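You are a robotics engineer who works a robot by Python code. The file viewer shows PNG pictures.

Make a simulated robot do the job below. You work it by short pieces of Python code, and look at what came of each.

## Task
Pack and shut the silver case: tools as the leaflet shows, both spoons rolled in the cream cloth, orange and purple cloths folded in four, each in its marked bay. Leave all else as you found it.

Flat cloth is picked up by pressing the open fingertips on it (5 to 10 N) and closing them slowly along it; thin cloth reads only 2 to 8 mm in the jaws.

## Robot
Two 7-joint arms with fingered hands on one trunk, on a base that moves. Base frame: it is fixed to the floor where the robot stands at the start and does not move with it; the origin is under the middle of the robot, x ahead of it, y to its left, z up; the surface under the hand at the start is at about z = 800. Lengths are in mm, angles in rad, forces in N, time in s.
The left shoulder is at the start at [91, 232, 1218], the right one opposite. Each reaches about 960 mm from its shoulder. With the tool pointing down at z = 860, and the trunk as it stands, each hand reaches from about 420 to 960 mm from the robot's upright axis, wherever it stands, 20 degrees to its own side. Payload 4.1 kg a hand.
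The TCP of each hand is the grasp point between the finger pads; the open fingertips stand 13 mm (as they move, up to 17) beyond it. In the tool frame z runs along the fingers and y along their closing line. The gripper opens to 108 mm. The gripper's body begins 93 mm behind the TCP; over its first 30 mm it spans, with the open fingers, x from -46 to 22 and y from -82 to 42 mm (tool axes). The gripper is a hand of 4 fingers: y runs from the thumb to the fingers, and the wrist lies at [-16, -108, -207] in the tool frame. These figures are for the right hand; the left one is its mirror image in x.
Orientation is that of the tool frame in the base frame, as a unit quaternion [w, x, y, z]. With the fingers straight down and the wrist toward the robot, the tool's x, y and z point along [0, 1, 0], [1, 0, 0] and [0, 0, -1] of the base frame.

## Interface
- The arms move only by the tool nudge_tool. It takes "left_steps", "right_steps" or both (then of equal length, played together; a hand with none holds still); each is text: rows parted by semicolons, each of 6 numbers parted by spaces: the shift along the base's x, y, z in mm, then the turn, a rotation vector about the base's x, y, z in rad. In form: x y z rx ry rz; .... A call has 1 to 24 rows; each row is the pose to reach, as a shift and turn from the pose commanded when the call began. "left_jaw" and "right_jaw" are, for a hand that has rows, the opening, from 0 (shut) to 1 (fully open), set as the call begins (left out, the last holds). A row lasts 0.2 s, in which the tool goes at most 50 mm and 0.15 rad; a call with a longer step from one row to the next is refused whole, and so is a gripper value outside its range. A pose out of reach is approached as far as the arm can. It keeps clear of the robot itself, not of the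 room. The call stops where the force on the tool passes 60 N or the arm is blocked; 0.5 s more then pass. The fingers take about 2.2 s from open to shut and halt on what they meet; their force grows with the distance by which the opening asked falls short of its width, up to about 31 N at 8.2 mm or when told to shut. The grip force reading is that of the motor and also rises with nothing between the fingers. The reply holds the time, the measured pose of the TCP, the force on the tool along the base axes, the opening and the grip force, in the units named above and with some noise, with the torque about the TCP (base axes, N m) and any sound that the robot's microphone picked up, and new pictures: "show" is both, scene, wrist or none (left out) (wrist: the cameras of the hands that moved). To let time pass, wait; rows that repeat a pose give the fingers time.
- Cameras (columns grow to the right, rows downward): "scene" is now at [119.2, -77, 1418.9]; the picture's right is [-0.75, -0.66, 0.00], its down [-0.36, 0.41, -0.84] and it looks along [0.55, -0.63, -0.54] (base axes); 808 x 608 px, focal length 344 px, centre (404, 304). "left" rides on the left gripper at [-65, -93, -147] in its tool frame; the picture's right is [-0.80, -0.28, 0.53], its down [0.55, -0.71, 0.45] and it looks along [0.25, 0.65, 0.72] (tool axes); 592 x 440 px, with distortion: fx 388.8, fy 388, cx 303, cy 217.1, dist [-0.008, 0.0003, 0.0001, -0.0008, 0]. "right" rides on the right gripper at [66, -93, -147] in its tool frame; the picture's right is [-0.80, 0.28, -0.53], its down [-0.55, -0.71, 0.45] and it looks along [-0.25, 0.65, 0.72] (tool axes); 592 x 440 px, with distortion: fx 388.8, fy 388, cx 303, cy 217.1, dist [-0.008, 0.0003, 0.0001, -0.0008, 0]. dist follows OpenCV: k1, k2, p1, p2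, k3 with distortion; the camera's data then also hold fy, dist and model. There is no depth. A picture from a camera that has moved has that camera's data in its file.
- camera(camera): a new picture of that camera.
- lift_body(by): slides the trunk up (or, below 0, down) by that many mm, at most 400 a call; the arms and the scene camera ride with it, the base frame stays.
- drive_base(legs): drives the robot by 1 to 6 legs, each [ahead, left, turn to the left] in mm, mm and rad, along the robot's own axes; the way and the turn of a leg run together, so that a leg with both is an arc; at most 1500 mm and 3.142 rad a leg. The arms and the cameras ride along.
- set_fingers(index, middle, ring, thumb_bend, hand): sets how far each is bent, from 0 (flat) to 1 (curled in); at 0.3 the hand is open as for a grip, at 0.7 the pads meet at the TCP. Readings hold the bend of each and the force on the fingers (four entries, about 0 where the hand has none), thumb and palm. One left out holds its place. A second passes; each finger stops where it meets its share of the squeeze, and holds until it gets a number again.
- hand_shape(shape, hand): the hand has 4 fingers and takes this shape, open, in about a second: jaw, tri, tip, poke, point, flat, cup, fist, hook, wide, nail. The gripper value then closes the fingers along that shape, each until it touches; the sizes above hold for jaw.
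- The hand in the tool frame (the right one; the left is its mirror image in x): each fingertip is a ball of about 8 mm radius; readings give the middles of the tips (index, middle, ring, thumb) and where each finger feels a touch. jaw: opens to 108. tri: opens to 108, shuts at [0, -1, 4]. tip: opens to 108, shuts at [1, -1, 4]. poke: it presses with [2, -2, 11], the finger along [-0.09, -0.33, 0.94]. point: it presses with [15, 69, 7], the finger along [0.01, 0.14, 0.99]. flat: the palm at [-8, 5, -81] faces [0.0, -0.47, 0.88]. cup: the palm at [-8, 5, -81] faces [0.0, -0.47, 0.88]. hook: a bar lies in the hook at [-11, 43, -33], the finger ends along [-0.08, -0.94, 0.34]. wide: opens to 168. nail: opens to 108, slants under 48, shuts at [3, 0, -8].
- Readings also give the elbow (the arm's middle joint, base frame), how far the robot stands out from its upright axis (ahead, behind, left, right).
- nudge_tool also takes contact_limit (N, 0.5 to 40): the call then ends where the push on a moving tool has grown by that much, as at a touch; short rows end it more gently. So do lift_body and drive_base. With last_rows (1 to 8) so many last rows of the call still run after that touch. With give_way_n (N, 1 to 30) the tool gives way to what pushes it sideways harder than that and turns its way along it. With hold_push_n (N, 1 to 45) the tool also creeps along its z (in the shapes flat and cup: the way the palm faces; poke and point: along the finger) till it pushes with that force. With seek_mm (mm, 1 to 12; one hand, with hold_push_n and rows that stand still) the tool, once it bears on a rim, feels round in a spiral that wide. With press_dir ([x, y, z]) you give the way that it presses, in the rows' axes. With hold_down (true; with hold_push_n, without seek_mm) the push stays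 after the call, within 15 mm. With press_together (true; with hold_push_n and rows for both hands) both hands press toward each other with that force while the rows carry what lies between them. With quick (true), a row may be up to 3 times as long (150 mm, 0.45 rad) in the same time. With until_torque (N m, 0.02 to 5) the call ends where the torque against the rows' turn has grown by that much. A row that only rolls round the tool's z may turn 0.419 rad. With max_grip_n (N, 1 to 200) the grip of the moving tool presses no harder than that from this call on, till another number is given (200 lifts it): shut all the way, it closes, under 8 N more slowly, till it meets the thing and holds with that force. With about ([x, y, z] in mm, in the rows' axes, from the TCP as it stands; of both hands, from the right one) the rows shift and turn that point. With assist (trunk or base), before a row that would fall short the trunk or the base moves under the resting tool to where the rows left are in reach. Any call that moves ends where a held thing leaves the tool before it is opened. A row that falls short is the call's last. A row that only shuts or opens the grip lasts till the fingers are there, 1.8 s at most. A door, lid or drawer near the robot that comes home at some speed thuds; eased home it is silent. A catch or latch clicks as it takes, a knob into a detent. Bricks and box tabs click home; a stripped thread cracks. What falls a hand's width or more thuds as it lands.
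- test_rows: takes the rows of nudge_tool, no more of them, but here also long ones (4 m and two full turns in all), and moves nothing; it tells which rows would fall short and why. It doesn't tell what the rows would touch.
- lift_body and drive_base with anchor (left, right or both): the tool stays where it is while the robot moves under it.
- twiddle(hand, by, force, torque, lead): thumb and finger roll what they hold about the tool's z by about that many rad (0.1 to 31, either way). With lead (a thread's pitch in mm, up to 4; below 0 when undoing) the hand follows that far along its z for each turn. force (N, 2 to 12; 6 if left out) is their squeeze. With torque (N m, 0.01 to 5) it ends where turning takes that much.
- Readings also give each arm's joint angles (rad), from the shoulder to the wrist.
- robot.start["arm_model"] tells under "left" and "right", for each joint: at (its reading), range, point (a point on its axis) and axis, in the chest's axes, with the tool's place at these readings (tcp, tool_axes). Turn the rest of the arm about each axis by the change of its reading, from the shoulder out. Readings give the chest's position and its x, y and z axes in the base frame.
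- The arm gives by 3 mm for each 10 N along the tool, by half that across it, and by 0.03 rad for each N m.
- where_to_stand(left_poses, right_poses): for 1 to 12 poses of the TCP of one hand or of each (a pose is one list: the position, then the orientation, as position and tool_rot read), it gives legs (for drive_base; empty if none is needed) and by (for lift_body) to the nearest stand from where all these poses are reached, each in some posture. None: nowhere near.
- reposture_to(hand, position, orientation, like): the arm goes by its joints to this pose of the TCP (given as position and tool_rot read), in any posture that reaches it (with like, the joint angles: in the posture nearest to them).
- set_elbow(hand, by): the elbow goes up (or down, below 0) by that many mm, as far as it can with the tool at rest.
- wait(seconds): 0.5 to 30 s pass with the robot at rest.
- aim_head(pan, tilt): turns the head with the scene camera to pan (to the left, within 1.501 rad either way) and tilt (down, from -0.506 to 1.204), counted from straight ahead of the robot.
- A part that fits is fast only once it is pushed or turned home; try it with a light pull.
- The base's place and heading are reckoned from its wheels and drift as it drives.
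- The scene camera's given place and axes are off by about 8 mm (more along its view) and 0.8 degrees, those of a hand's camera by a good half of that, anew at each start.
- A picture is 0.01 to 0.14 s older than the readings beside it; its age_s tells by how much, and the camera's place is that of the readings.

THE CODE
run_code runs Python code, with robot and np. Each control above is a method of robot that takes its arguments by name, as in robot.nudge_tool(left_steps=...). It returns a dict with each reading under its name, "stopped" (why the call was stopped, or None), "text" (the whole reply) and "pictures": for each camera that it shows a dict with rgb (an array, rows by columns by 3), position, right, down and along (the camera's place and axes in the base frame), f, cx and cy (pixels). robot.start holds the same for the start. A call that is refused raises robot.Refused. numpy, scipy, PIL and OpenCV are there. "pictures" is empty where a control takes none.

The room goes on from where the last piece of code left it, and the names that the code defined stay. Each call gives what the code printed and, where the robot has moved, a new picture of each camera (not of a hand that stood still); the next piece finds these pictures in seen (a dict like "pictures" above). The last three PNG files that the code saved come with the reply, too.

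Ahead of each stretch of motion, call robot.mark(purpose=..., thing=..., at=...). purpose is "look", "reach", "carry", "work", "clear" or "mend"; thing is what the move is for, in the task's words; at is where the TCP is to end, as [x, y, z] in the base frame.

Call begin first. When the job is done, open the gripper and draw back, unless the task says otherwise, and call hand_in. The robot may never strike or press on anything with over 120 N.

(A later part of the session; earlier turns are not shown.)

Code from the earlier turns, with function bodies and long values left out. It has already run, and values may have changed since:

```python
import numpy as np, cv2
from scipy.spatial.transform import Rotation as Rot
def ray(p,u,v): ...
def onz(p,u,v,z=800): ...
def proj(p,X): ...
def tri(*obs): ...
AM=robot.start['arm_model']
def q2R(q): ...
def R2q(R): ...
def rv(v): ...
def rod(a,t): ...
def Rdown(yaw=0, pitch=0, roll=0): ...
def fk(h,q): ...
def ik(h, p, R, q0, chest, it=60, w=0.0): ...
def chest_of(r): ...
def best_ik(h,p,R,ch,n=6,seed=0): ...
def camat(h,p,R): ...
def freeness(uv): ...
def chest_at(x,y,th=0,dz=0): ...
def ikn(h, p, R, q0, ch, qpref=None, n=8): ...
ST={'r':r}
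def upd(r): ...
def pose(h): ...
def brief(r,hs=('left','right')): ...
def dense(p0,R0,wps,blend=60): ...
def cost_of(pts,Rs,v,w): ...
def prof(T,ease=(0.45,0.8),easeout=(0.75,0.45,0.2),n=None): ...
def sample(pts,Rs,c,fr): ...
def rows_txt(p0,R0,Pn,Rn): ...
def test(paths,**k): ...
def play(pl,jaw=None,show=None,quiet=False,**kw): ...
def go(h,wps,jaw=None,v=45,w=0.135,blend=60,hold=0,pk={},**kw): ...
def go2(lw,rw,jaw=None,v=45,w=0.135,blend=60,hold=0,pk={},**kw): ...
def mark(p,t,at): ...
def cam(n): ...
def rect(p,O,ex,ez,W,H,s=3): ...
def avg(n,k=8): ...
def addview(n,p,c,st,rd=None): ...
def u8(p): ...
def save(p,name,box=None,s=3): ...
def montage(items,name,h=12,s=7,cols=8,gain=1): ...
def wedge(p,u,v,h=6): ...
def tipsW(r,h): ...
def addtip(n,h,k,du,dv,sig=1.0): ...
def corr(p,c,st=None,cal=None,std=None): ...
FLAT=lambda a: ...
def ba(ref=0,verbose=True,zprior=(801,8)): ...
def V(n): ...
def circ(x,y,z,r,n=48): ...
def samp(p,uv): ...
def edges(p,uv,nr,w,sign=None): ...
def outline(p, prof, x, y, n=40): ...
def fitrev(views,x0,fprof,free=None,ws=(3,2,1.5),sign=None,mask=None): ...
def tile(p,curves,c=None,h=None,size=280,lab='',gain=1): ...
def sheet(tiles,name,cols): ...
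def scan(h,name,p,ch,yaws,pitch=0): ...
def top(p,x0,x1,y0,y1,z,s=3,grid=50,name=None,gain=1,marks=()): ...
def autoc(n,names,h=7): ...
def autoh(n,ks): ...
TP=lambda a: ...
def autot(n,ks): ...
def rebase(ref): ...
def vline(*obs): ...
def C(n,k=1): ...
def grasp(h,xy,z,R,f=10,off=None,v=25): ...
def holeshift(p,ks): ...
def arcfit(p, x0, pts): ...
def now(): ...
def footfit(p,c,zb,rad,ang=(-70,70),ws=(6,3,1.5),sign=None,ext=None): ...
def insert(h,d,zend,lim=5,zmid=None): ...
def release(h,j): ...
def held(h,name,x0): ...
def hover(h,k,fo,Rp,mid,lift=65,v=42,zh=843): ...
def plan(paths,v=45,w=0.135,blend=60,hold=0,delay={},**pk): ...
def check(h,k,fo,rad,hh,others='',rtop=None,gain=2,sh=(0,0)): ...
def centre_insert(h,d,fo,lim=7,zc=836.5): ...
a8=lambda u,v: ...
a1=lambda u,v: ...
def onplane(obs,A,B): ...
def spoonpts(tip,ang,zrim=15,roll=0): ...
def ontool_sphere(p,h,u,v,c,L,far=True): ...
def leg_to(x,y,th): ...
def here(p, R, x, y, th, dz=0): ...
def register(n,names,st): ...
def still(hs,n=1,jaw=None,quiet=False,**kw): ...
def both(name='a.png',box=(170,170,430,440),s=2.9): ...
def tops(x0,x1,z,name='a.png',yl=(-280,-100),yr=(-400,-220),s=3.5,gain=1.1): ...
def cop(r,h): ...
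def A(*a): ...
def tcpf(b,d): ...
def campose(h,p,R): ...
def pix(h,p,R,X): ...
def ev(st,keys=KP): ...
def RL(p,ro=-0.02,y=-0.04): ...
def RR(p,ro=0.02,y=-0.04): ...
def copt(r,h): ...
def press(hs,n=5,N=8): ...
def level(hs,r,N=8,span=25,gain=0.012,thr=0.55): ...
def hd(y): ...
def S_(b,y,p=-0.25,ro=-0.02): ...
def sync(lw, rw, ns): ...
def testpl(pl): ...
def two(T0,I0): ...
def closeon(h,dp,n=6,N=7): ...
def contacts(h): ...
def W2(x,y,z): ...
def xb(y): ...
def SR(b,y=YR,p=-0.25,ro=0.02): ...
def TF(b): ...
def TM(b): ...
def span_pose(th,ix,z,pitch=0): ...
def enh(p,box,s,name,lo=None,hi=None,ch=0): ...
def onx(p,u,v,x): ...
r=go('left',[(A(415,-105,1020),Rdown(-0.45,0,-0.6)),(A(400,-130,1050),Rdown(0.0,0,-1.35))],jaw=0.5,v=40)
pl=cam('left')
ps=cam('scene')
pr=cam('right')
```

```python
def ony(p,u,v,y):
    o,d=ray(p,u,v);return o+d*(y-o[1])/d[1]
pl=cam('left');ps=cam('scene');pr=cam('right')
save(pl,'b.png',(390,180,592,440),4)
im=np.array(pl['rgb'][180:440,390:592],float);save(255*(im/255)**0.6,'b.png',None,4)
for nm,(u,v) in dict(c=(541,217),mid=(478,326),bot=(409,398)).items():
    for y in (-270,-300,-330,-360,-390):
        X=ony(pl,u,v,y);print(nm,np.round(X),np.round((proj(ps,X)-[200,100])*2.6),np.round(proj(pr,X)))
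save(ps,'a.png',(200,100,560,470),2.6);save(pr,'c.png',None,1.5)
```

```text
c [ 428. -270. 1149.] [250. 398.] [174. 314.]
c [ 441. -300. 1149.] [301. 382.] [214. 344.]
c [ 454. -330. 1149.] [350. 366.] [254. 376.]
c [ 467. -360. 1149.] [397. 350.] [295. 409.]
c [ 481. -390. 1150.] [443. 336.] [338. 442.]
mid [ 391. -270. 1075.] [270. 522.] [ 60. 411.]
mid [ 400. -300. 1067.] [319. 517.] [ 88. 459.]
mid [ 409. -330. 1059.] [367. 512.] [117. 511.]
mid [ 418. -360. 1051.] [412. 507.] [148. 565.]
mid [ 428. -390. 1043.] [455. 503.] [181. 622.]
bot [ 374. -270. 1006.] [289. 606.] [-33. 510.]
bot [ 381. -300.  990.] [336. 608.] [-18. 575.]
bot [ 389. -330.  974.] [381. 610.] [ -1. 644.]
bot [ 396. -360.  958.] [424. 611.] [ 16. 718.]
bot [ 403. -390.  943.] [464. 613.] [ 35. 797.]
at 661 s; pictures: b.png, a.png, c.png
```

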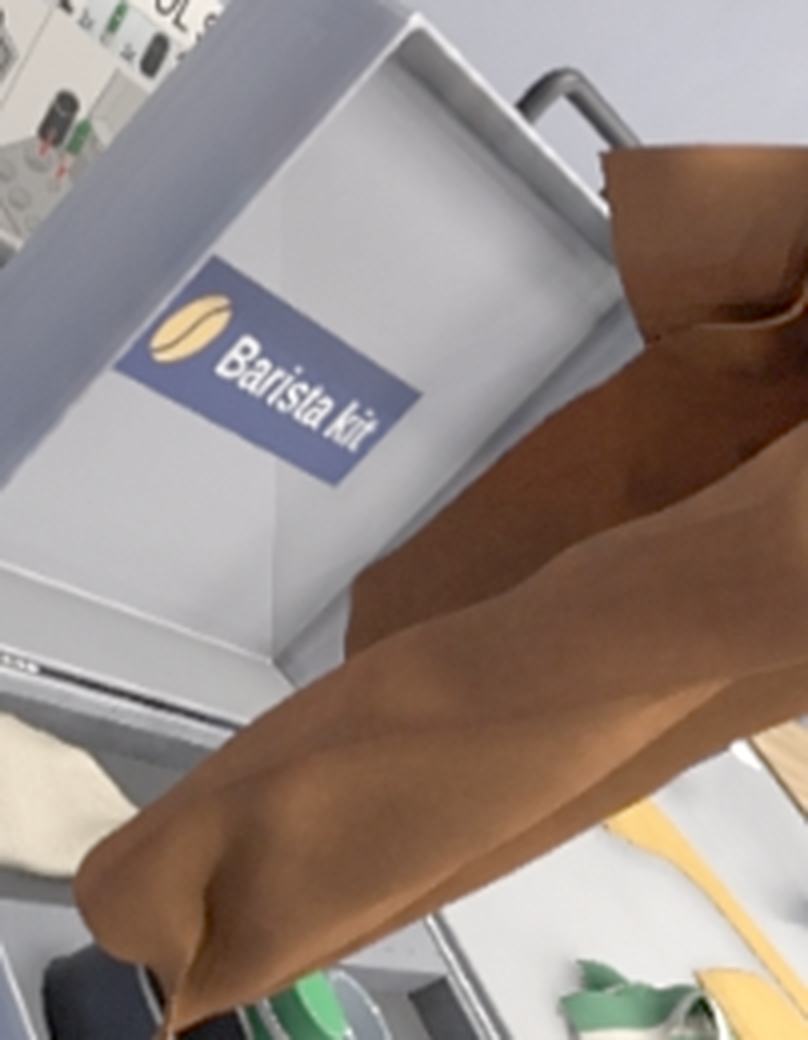

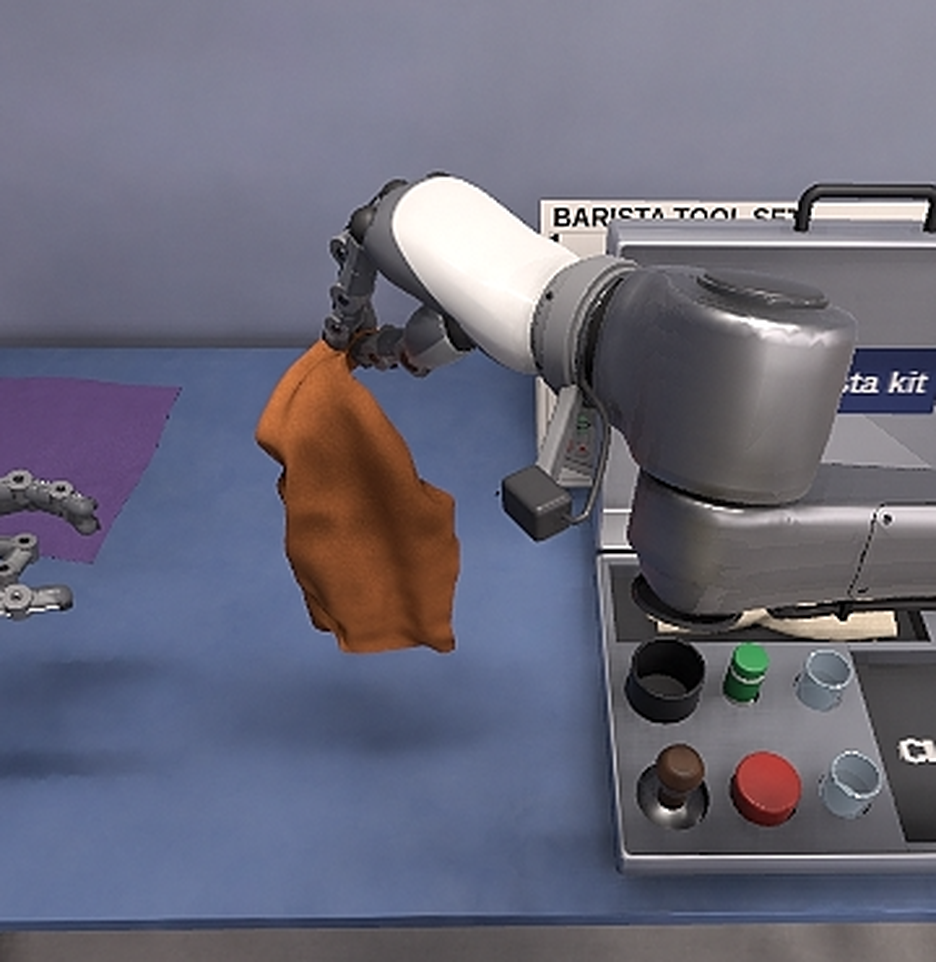

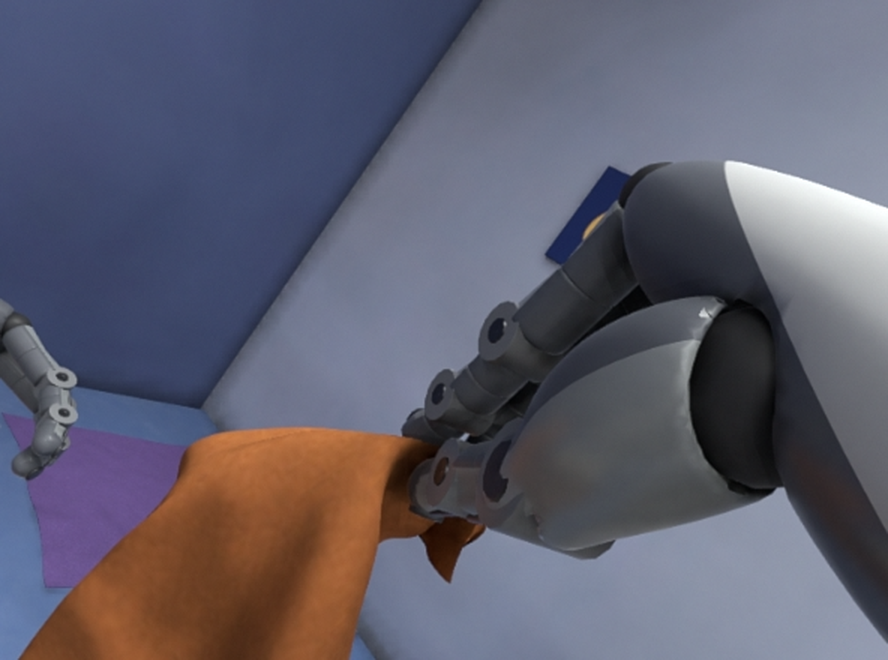

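```python
for yaw,pit in ((-0.6,0.4),(-0.8,0.2),(-1.0,0.0),(-0.6,0.7)):
    print(yaw,pit);test({'right':[(A(440,-335,1220),Rdown(0.1,(0.75+pit)/2,0)),(A(465,-320,1215),Rdown(yaw,pit,0))]},w=0.1)
print(np.round(AM['right']['range'],2).tolist(),np.round(AM['left']['range'],2).tolist())
```

```text
-0.6 0.4
17 rows; every row is in reach
-0.8 0.2
20 rows; every row is in reach
-1.0 0.0
22 rows; every row is in reach
-0.6 0.7
17 rows; every row is in reach
[[-1.15, 2.97], [-0.4, 2.57], [-2.57, 2.57], [0.03, 2.51], [-2.86, 2.86], [-2.01, 2.01], [-3.0, 3.0]] [[-1.15, 2.97], [-0.4, 2.57], [-2.57, 2.57], [0.03, 2.51], [-2.86, 2.86], [-2.01, 2.01], [-3.0, 3.0]]
at 661 s; pictures: scene
```

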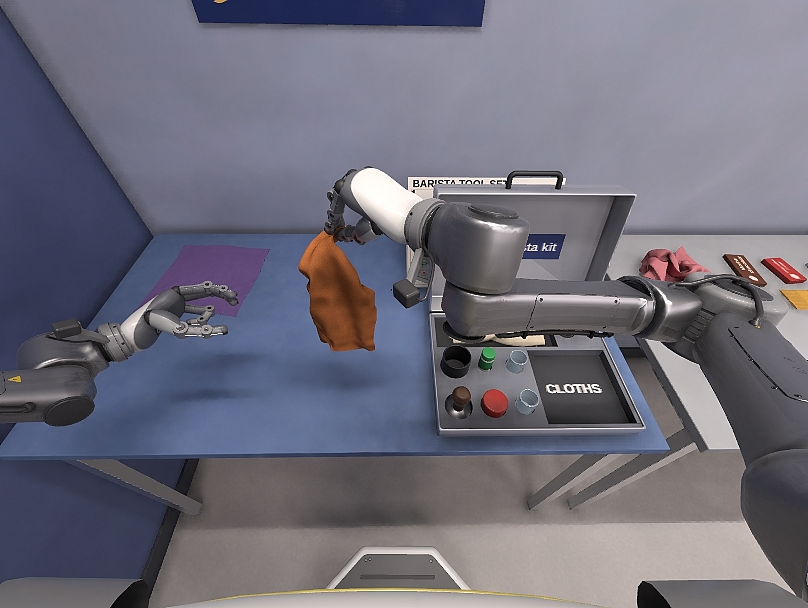

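```python
mark('mend','orange cloth',(465,-320,1225))
r=go('right',[(A(440,-335,1225),Rdown(0.0,0.55,0)),(A(465,-320,1225),Rdown(-0.8,0.35,0))],jaw=0,v=30,w=0.09)
print(r['right_fingertips'])
pl=cam('left');ps=cam('scene');pr=cam('right')
save(255*(pl['rgb']/255.)**0.7,'b.png',None,1.8);save(ps,'a.png',(200,100,560,470),2.6)
```

```text
t 666.1 stopped None {}
  right [464.7, -320.6, 1224.8] [0.16, 0.913, 0.37, 0.065] F [0.0, -0.4, -0.6] gap 0.0 grip 31.0 ff [0.0, 0.0, 0.0, 0.0, 0.1, 0.0] 
     q [1.97, 0.169, -1.573, 1.621, 1.29, -1.995, 2.443] elb [274.2, -542.9, 1459.0]
  >> right joints allow a turn about the tool's z of: [0.698, -3.84]
[[10.1, 4.3, 5.0], [-9.4, 4.1, 4.3], [-27.1, -3.6, -71.4], [1.2, -8.6, 4.9]]
at 666 s; pictures: scene, right, b.png, a.png
```

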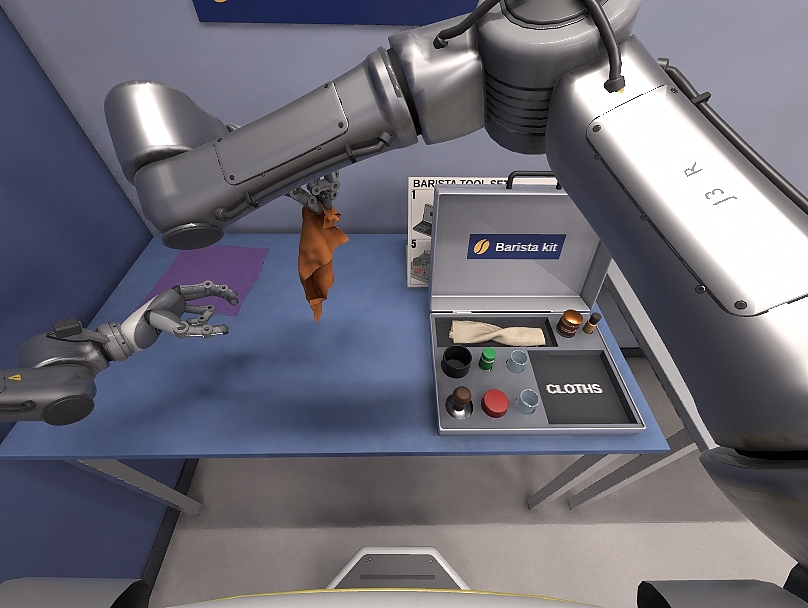

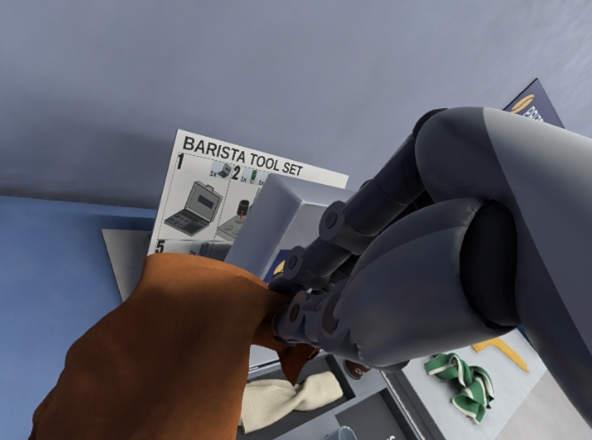

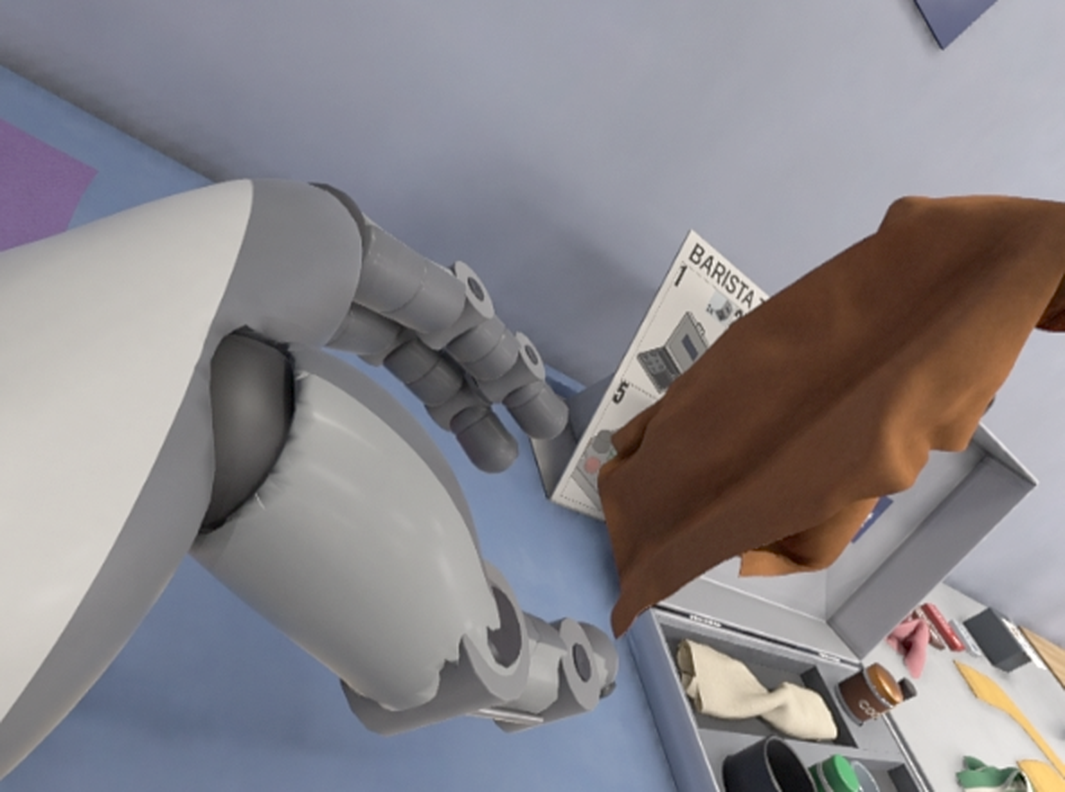

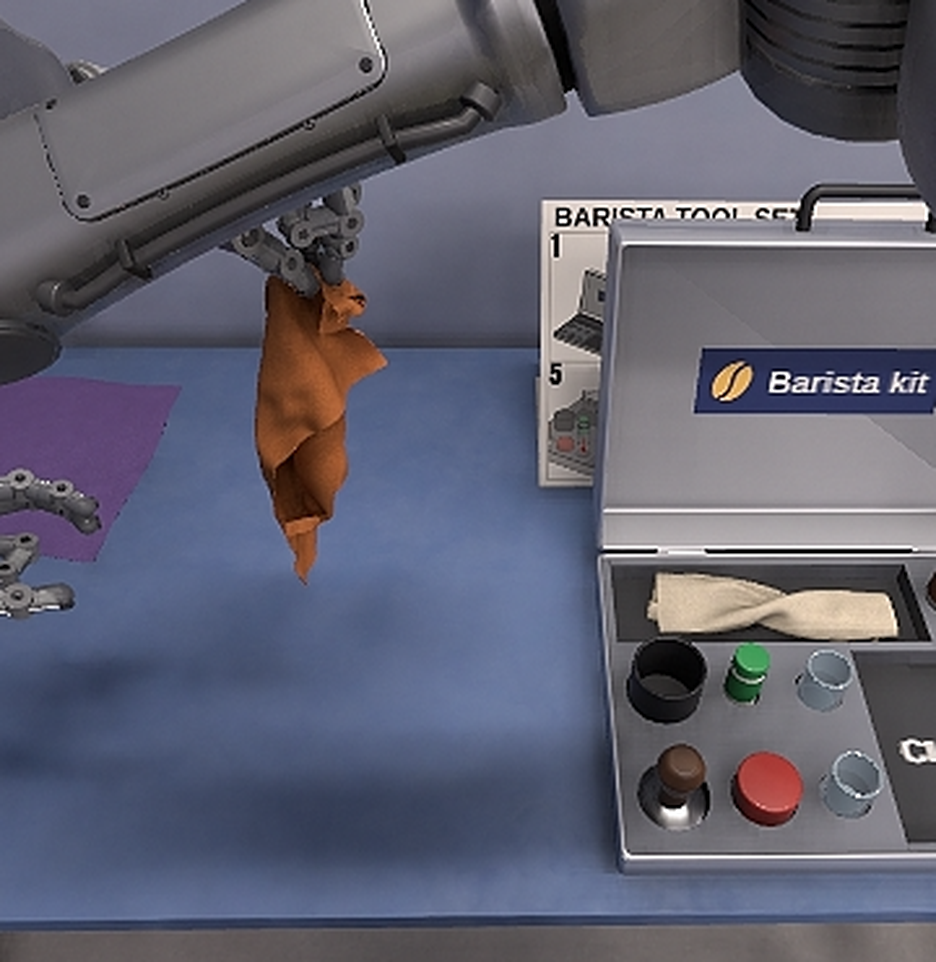

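```python
pl=cam('left');ps=cam('scene')
def og(p):
    im=p['rgb'].astype(float);return (im[...,0]>45)&(im[...,1]<0.66*im[...,0])&(im[...,2]<0.45*im[...,0])&(im[...,1]>0.25*im[...,0])
from scipy import ndimage as ndi
def big(m):
    l,n=ndi.label(m);return l==(1+np.argmax(ndi.sum(m,l,range(1,n+1))))
save(255*(pl['rgb'][230:400,300:500]/255.)**0.7,'b.png',None,5);save(ps,'a.png',(280,240,360,340),9)
ms=big(og(ps));v,u=np.nonzero(ms);print(u[v.argmax()],v.max())
print(tri((pl,342,353),(ps,317,324)),tri((pl,411,319),(ps,310,300)))
```

```text
316 320
(array([ 427.47, -267.63,  965.64]), [1.4, 1.4]) (array([ 422.23, -268.86, 1037.16]), [3.0, 3.0])
at 667 s; pictures: b.png, a.png
```

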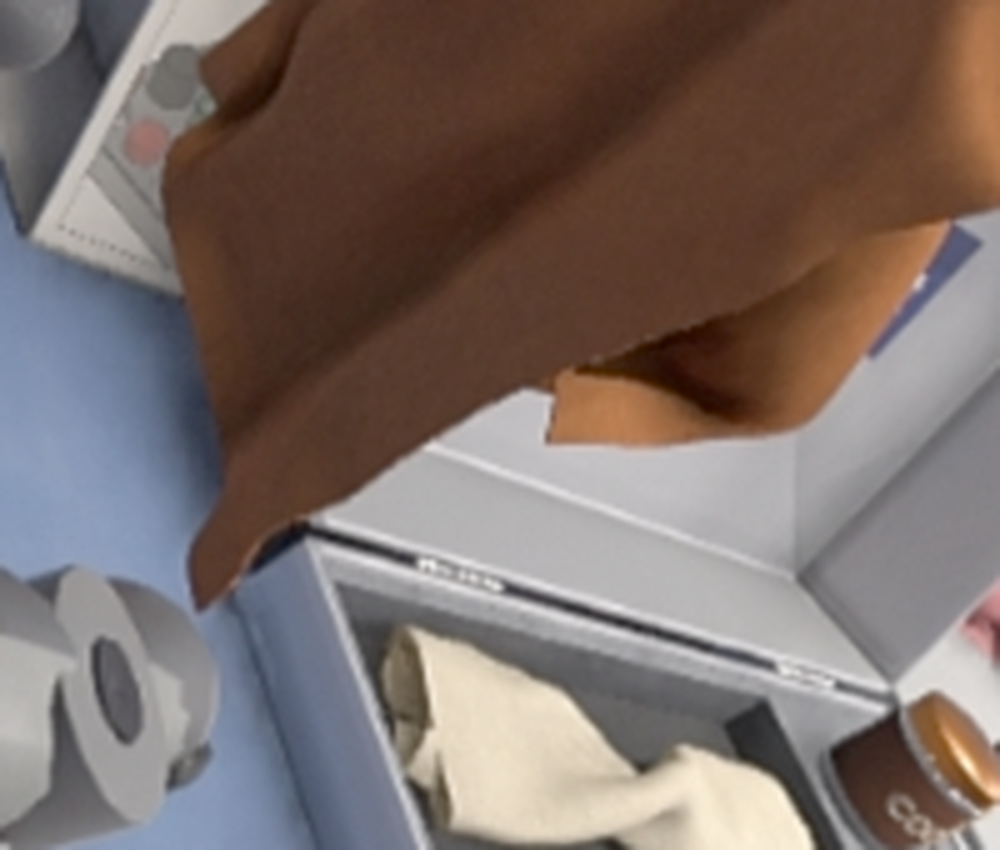

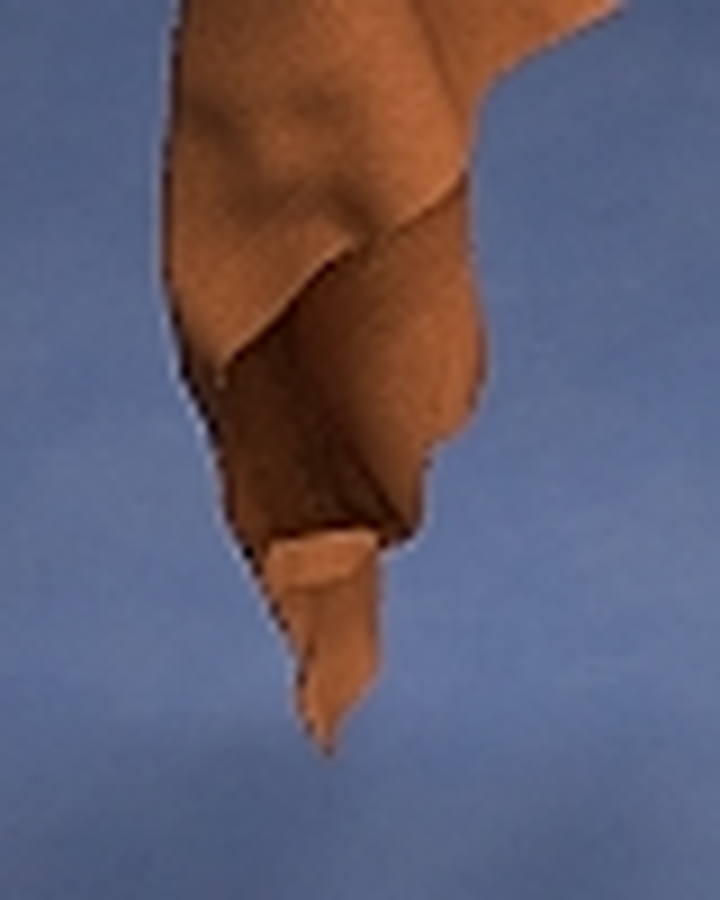

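```python
yawL=1.0;RB=Rdown(yawL,0,-1.45);hdir=RB[:,2];print(hdir)
tgt=A(441,-268,990);pre=tgt-50*hdir
wps=[(A(375,-185,1015),Rdown(0.55,0,-1.42)),(pre,RB)]
t=test({'left':wps},v=35)
if 'every row' in t['text']:
    mark('mend','orange cloth',tgt)
    r=go('left',wps,jaw=0.62,v=35,hold=2)
    pl=cam('left');ps=cam('scene')
    save(255*(pl['rgb']/255.)**0.7,'b.png',None,1.8);save(ps,'a.png',(220,200,400,400),4.6)
```

```text
[ 0.84 -0.54 -0.12]
10 rows; every row is in reach
t 670.2 stopped None {}
  left [399.4, -242.5, 997.1] [0.639, 0.21, 0.716, -0.187] F [0.1, 0.7, -0.1] gap 66.4 grip 0.1 ff [0.0, 0.1, 0.0, 0.0, 0.0, 0.0] 
     q [0.665, 0.962, -1.445, 2.358, 2.431, 1.73, 0.091] elb [176.5, 92.5, 1139.3]
  >> left joints allow a turn about the tool's z of: [3.84, -0.524]
at 670 s; pictures: scene, left, b.png, a.png
```

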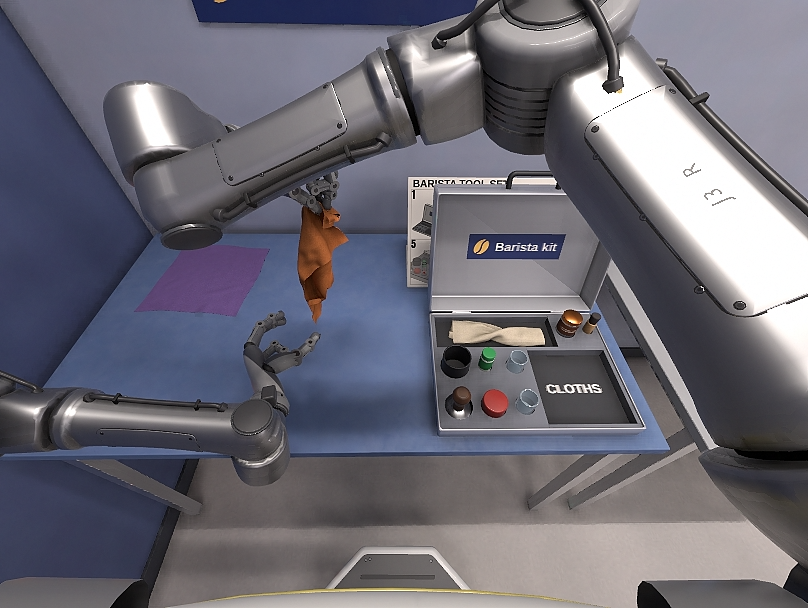

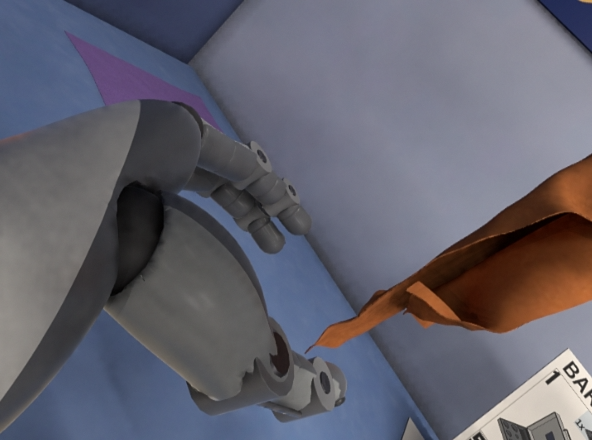

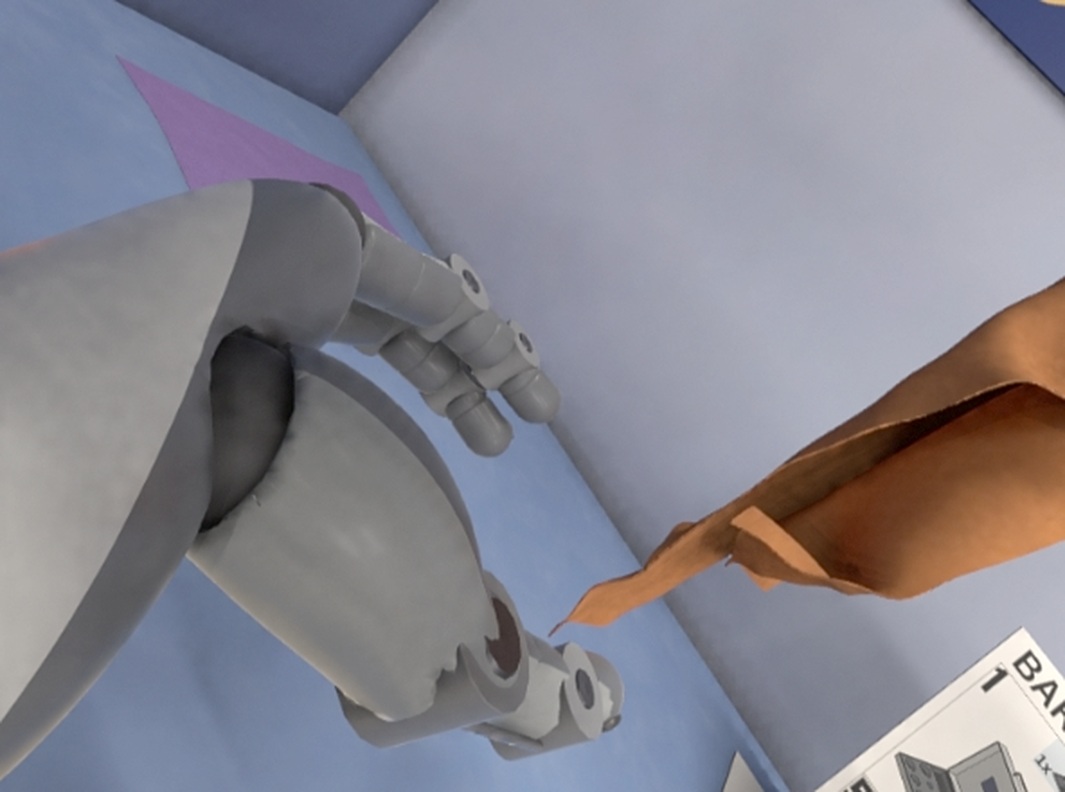

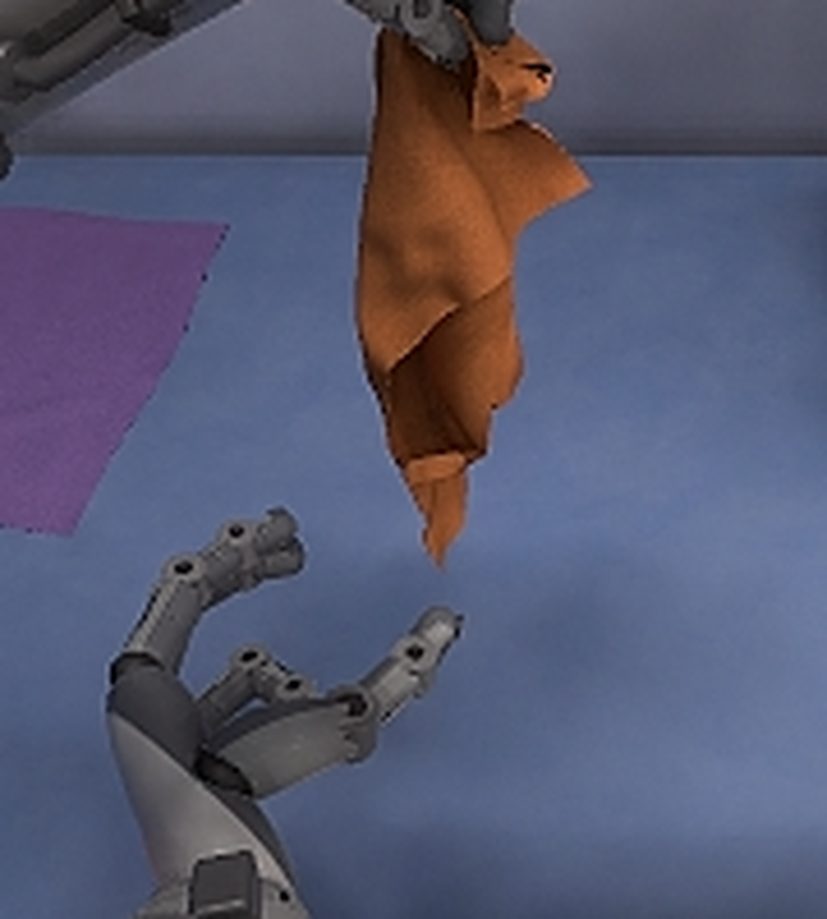

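```python
X,e=tri((pl,306,353),(ps,316,323.7));print(X,e)
# scene-camera bias near here from the left fingertips
p0,R0=pose('left');tips=[p0+R0@A(*t) for t in ST['r']['left_fingertips']]
print([np.round((proj(ps,t)-[220,200])*4.6) for t in tips],[np.round(proj(pl,t)*1.8) for t in tips])
print(pl['position'],ps['position'])
print(ray(pl,306,353)[1],ray(ps,316,323.7)[1])
```

```text
[ 426.1  -267.64  965.2 ] [1.4, 1.4]
[array([287., 520.]), array([294., 552.]), array([287., 730.]), array([448., 621.])] [array([541., 405.]), array([492., 437.]), array([297., 537.]), array([591., 691.])]
[ 230.2 -245.6 1079.2] [  -9.8 -405.3 1513.2]
[ 0.86 -0.1  -0.5 ] [ 0.61  0.19 -0.77]
at 670 s; pictures: none, as the robot has not moved
```

```python
tgt=A(437,-263,989)
r=go('left',[(tgt,RB)],jaw=0.4,v=14)
pl=cam('left');save(255*(pl['rgb'][160:440,180:460]/255.)**0.7,'c.png',None,3)
r=still(('left',),1,jaw=0.0)
pl=cam('left');ps=cam('scene')
save(255*(pl['rgb']/255.)**0.7,'b.png',None,1.8);save(ps,'a.png',(220,200,400,400),4.6)
```

```text
t 671.9 stopped None {}
  left [436.1, -263.7, 988.4] [0.635, 0.21, 0.72, -0.185] F [-0.4, 1.0, -0.7] gap 43.4 grip 0.0 ff [0.1, 0.0, 0.1, 0.0, 0.1, 0.0] 
     q [0.702, 0.899, -1.396, 2.244, 2.499, 1.67, 0.082] elb [193.7, 68.5, 1137.1]
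  >> left joints allow a turn about the tool's z of: [4.014, -0.349]
t 674.4 stopped None {}
  left [436.0, -263.6, 988.5] [0.635, 0.21, 0.72, -0.185] F [0.8, 0.4, 0.6] gap 0.0 grip 26.9 ff [0.0, 0.0, 0.0, 0.1, 0.1, 0.0] 
     q [0.702, 0.899, -1.396, 2.246, 2.499, 1.67, 0.082] elb [197.1, 70.7, 1134.6]
  >> left joints allow a turn about the tool's z of: [4.014, -0.349]
   tips [[-10.5, 2.0, 3.7], [8.8, 1.8, 4.3], [26.0, -8.1, -59.0], [-0.6, -9.9, 3.6]]
at 675 s; pictures: scene, left, c.png, b.png, a.png
```

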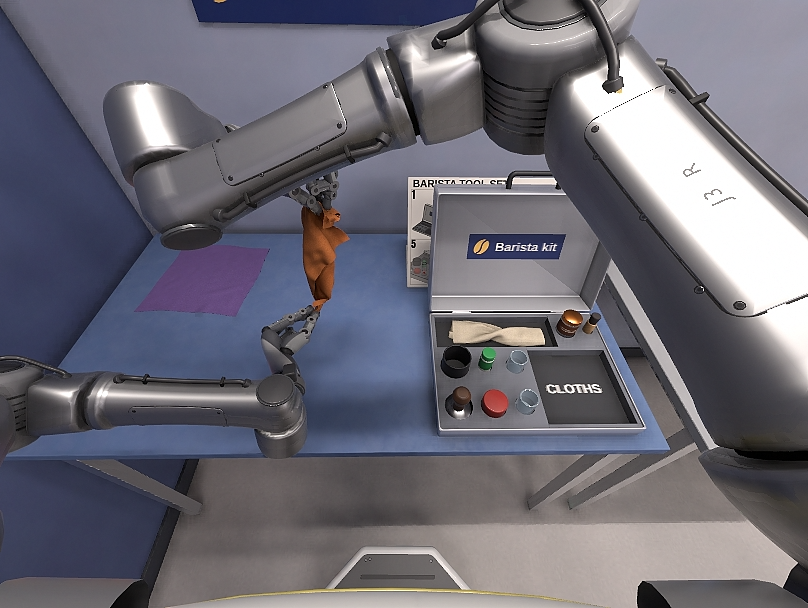

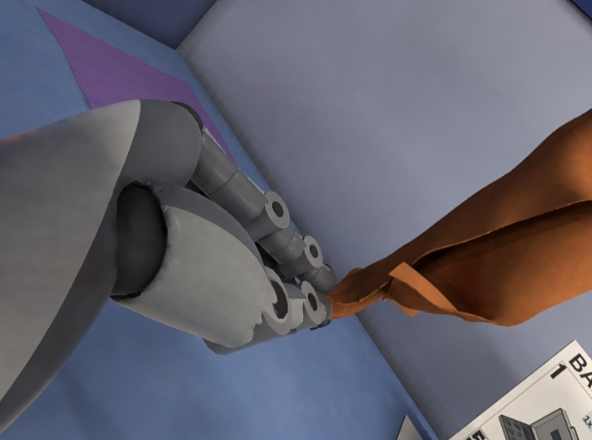

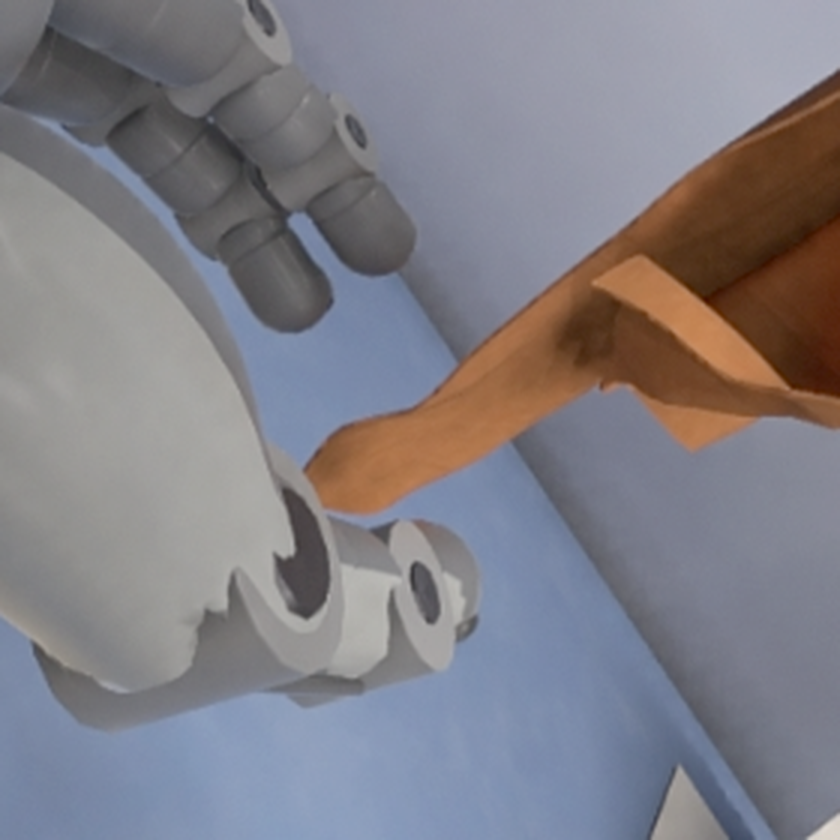

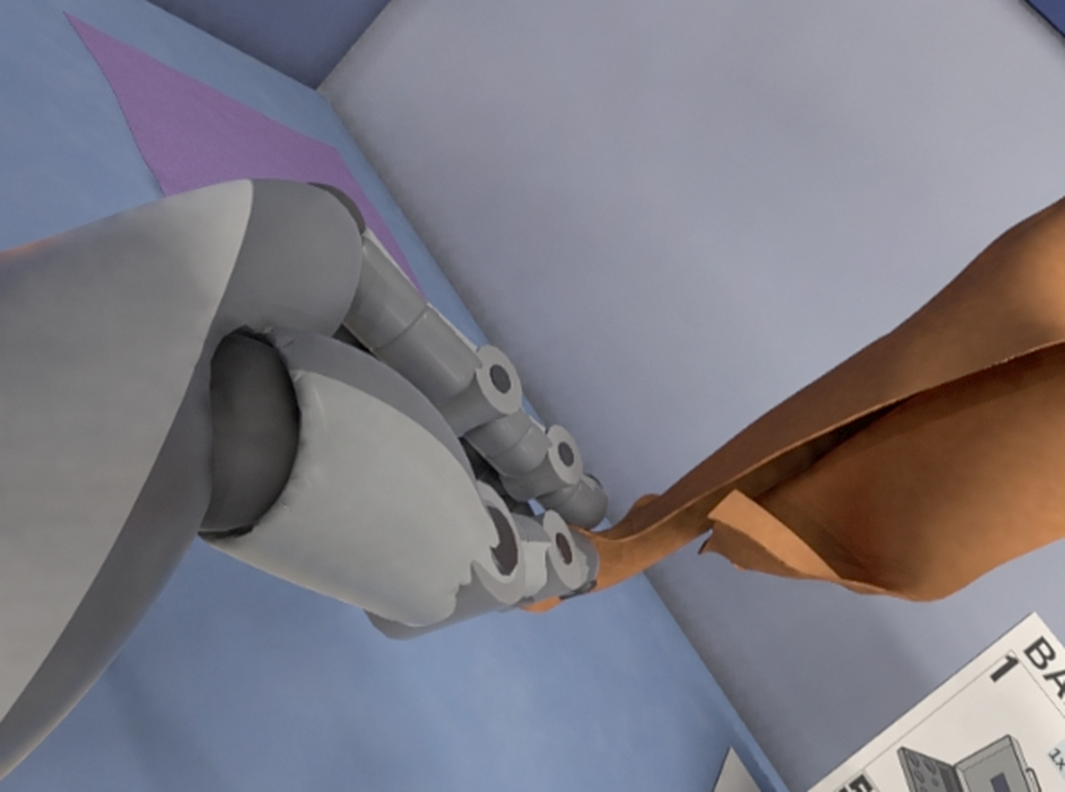

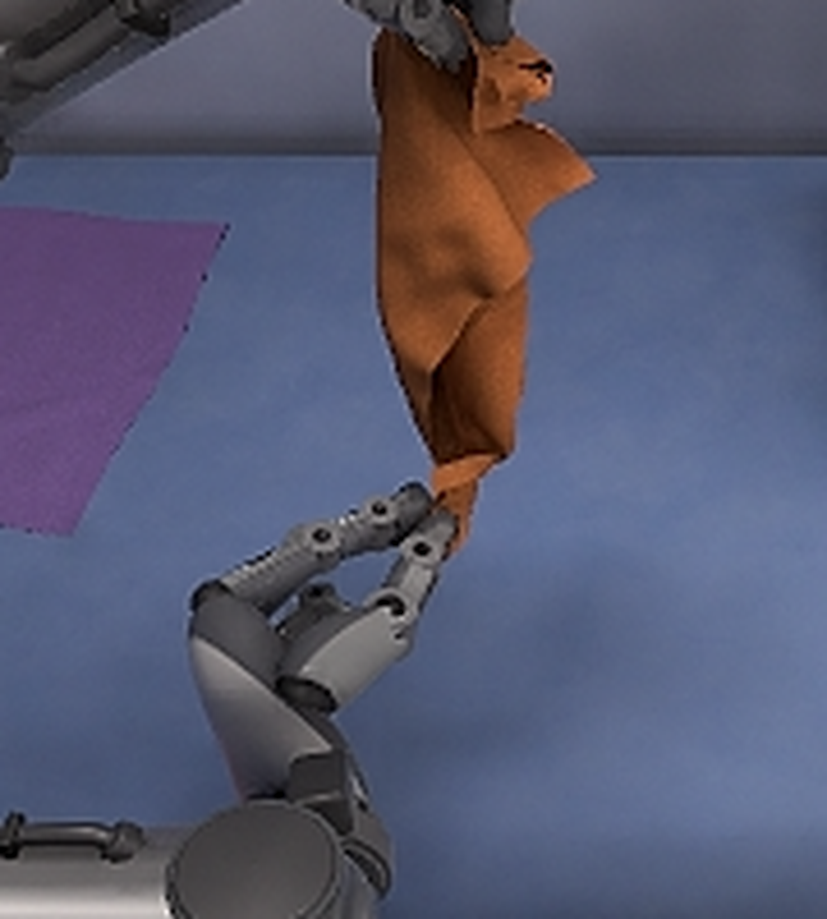

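```python
lw=[(A(428,-220,1010),Rdown(0.65,0,-1.3)),(A(415,-190,1115),Rdown(0.25,0,-0.95)),(A(412,-205,1215),Rdown(0.05,0,-0.7))]
rw=[(A(445,-365,1170),Rdown(-0.15,0.35,0)),(A(425,-385,1085),Rdown(0.25,0.3,0.1)),(A(415,-345,1035),Rdown(0.3,0.2,0.35))]
pl_=sync(lw,rw,[8,7,6])
print(np.round(np.linalg.norm(pl_['left'][0]-pl_['right'][0],axis=1)))
ok=testpl(pl_)
```

```text
[243. 238. 233. 228. 224. 220. 218. 216. 212. 202. 192. 185. 181. 183. 188. 192. 193. 194. 198. 205. 215. 224. 227. 228.]
24 rows; left hand would fall short: row 18, 19, 20, 21, 22, 23, 24 (row 18: joint 3, 5 at its end (1 is at the shoulder); short by 13.0 mm and 0.035 rad; another posture of the arm reaches the last pose; with assist the robot looks for a place from which the rows are in reach)
at 676 s; pictures: scene
```

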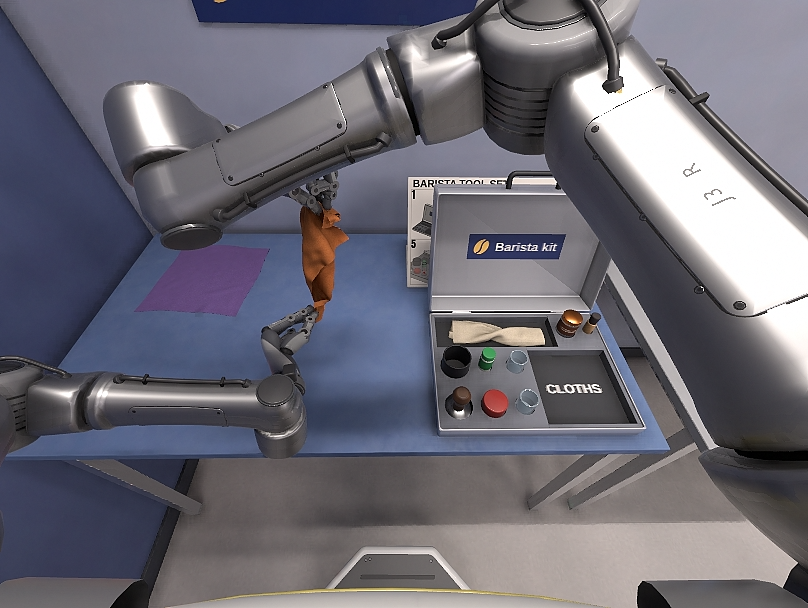

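```python
lw=[(A(428,-220,1010),Rdown(0.35,0,-1.38)),(A(415,-180,1075),Rdown(-0.35,0,-0.85)),(A(412,-185,1150),Rdown(-0.9,0.1,-0.2)),(A(412,-205,1220),Rdown(-0.75,0.5,0))]
rw=[(A(445,-365,1170),Rdown(-0.15,0.35,0)),(A(425,-385,1095),Rdown(0.3,0.3,0.05)),(A(418,-380,1050),Rdown(0.5,0.25,0.2)),(A(415,-345,1035),Rdown(0.5,0.2,0.35))]
pl_=sync(lw,rw,[7,8,7,5])
print(np.round(np.linalg.norm(pl_['left'][0]-pl_['right'][0],axis=1)))
ok=testpl(pl_)
def simq(h,pl_):
    r=ST['r'];ch=(A(*r['chest position']),np.array(r['chest axes']).T);q=r[h+'_joint angles'];out=[]
    for P,R in zip(*pl_[h]):
        q,e,pts=ik(h,P,R,q,ch);out.append(np.r_[q,e])
    return np.array(out)
print(np.round(simq('left',pl_)[::3],2))
print([round(float(np.linalg.norm(Rot.from_matrix(b@a.T).as_rotvec())),3) for a,b in zip(pl_['left'][1][:-1],pl_['left'][1][1:])])
```

```text
[242. 237. 231. 226. 222. 219. 217. 214. 209. 204. 200. 197. 197. 198. 201. 203. 203. 203. 203. 205. 209. 213. 216. 218. 219. 221. 226. 230. 232. 232.]
30 rows; every row is in reach
[[ 0.71  0.92 -1.4   2.25  2.51  1.63  0.09  0.34]
 [ 0.76  1.11 -1.48  2.28  2.48  1.31  0.2   0.02]
 [ 0.81  1.29 -1.53  2.25  2.32  0.92  0.38  0.03]
 [ 0.91  1.44 -1.56  2.23  2.18  0.56  0.46  0.02]
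 [ 0.98  1.54 -1.5   2.2   1.94  0.17  0.6   0.31]
 [ 0.58  1.49 -0.78  2.12  1.95 -0.43  0.43  0.05]
 [ 0.69  1.51 -0.78  2.17  1.84 -0.58  0.34  0.  ]
 [ 0.81  1.51 -0.77  2.23  1.73 -0.74  0.23  0.  ]
 [ 0.78  1.59 -0.74  2.36  1.45 -0.61  0.39  0.06]
 [ 0.55  1.61 -0.6   2.47  0.83 -0.48  0.84  0.01]]
[0.068, 0.09, 0.094, 0.094, 0.094, 0.094, 0.094, 0.101, 0.108, 0.109, 0.109, 0.109, 0.109, 0.108, 0.106, 0.109, 0.115, 0.117, 0.117, 0.117, 0.112, 0.087, 0.075, 0.093, 0.096, 0.093, 0.07, 0.027, 0.004]
at 676 s; pictures: scene
```

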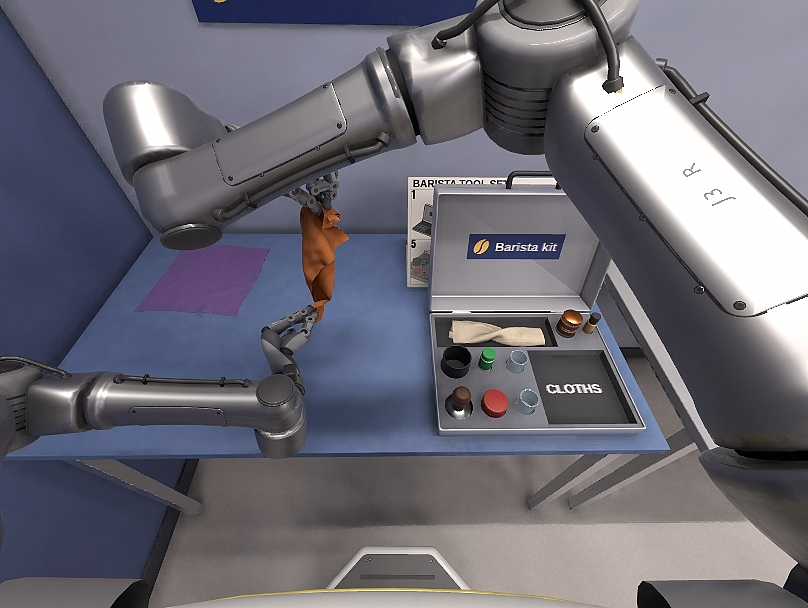

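```python
mark('mend','orange cloth',(412,-205,1220))
r=play(pl_,jaw={'left':0,'right':0})
print(r['left_fingertips'],r['right_fingertips'])
pl=cam('left');ps=cam('scene');pr=cam('right')
save(ps,'a.png',(150,150,480,450),3)
```

```text
t 685.0 stopped None {}
  left [412.1, -203.9, 1219.4] [0.229, 0.888, 0.386, 0.097] F [-0.3, -0.1, -0.2] gap 0.0 grip 31.2 ff [0.0, 0.1, 0.0, 0.0, 0.0, 0.0] 
     q [1.754, 1.758, -2.072, 2.281, -0.456, -0.099, 2.096] elb [62.9, 177.4, 1447.1]
  right [415.8, -346.1, 1035.5] [-0.098, 0.518, 0.832, 0.174] F [0.7, -0.2, -0.6] gap 0.0 grip 31.1 ff [0.0, 0.0, 0.1, 0.0, 0.0, 0.0] 
     q [1.517, 0.696, -1.899, 2.028, 0.122, -0.656, 2.152] elb [270.4, -793.7, 1341.2]
  >> left joints allow a turn about the tool's z of: [0.0, -0.524]
  >> right joints allow a turn about the tool's z of: [1.92, -6.283]
[[-10.5, 2.0, 3.7], [10.2, -4.0, 1.8], [27.5, -3.7, -71.7], [-0.6, -6.2, 1.7]] [[10.1, 4.3, 5.0], [-9.4, 4.1, 4.3], [-27.1, -3.6, -71.4], [1.5, -8.5, 4.4]]
at 685 s; pictures: scene, right, left, a.png
```

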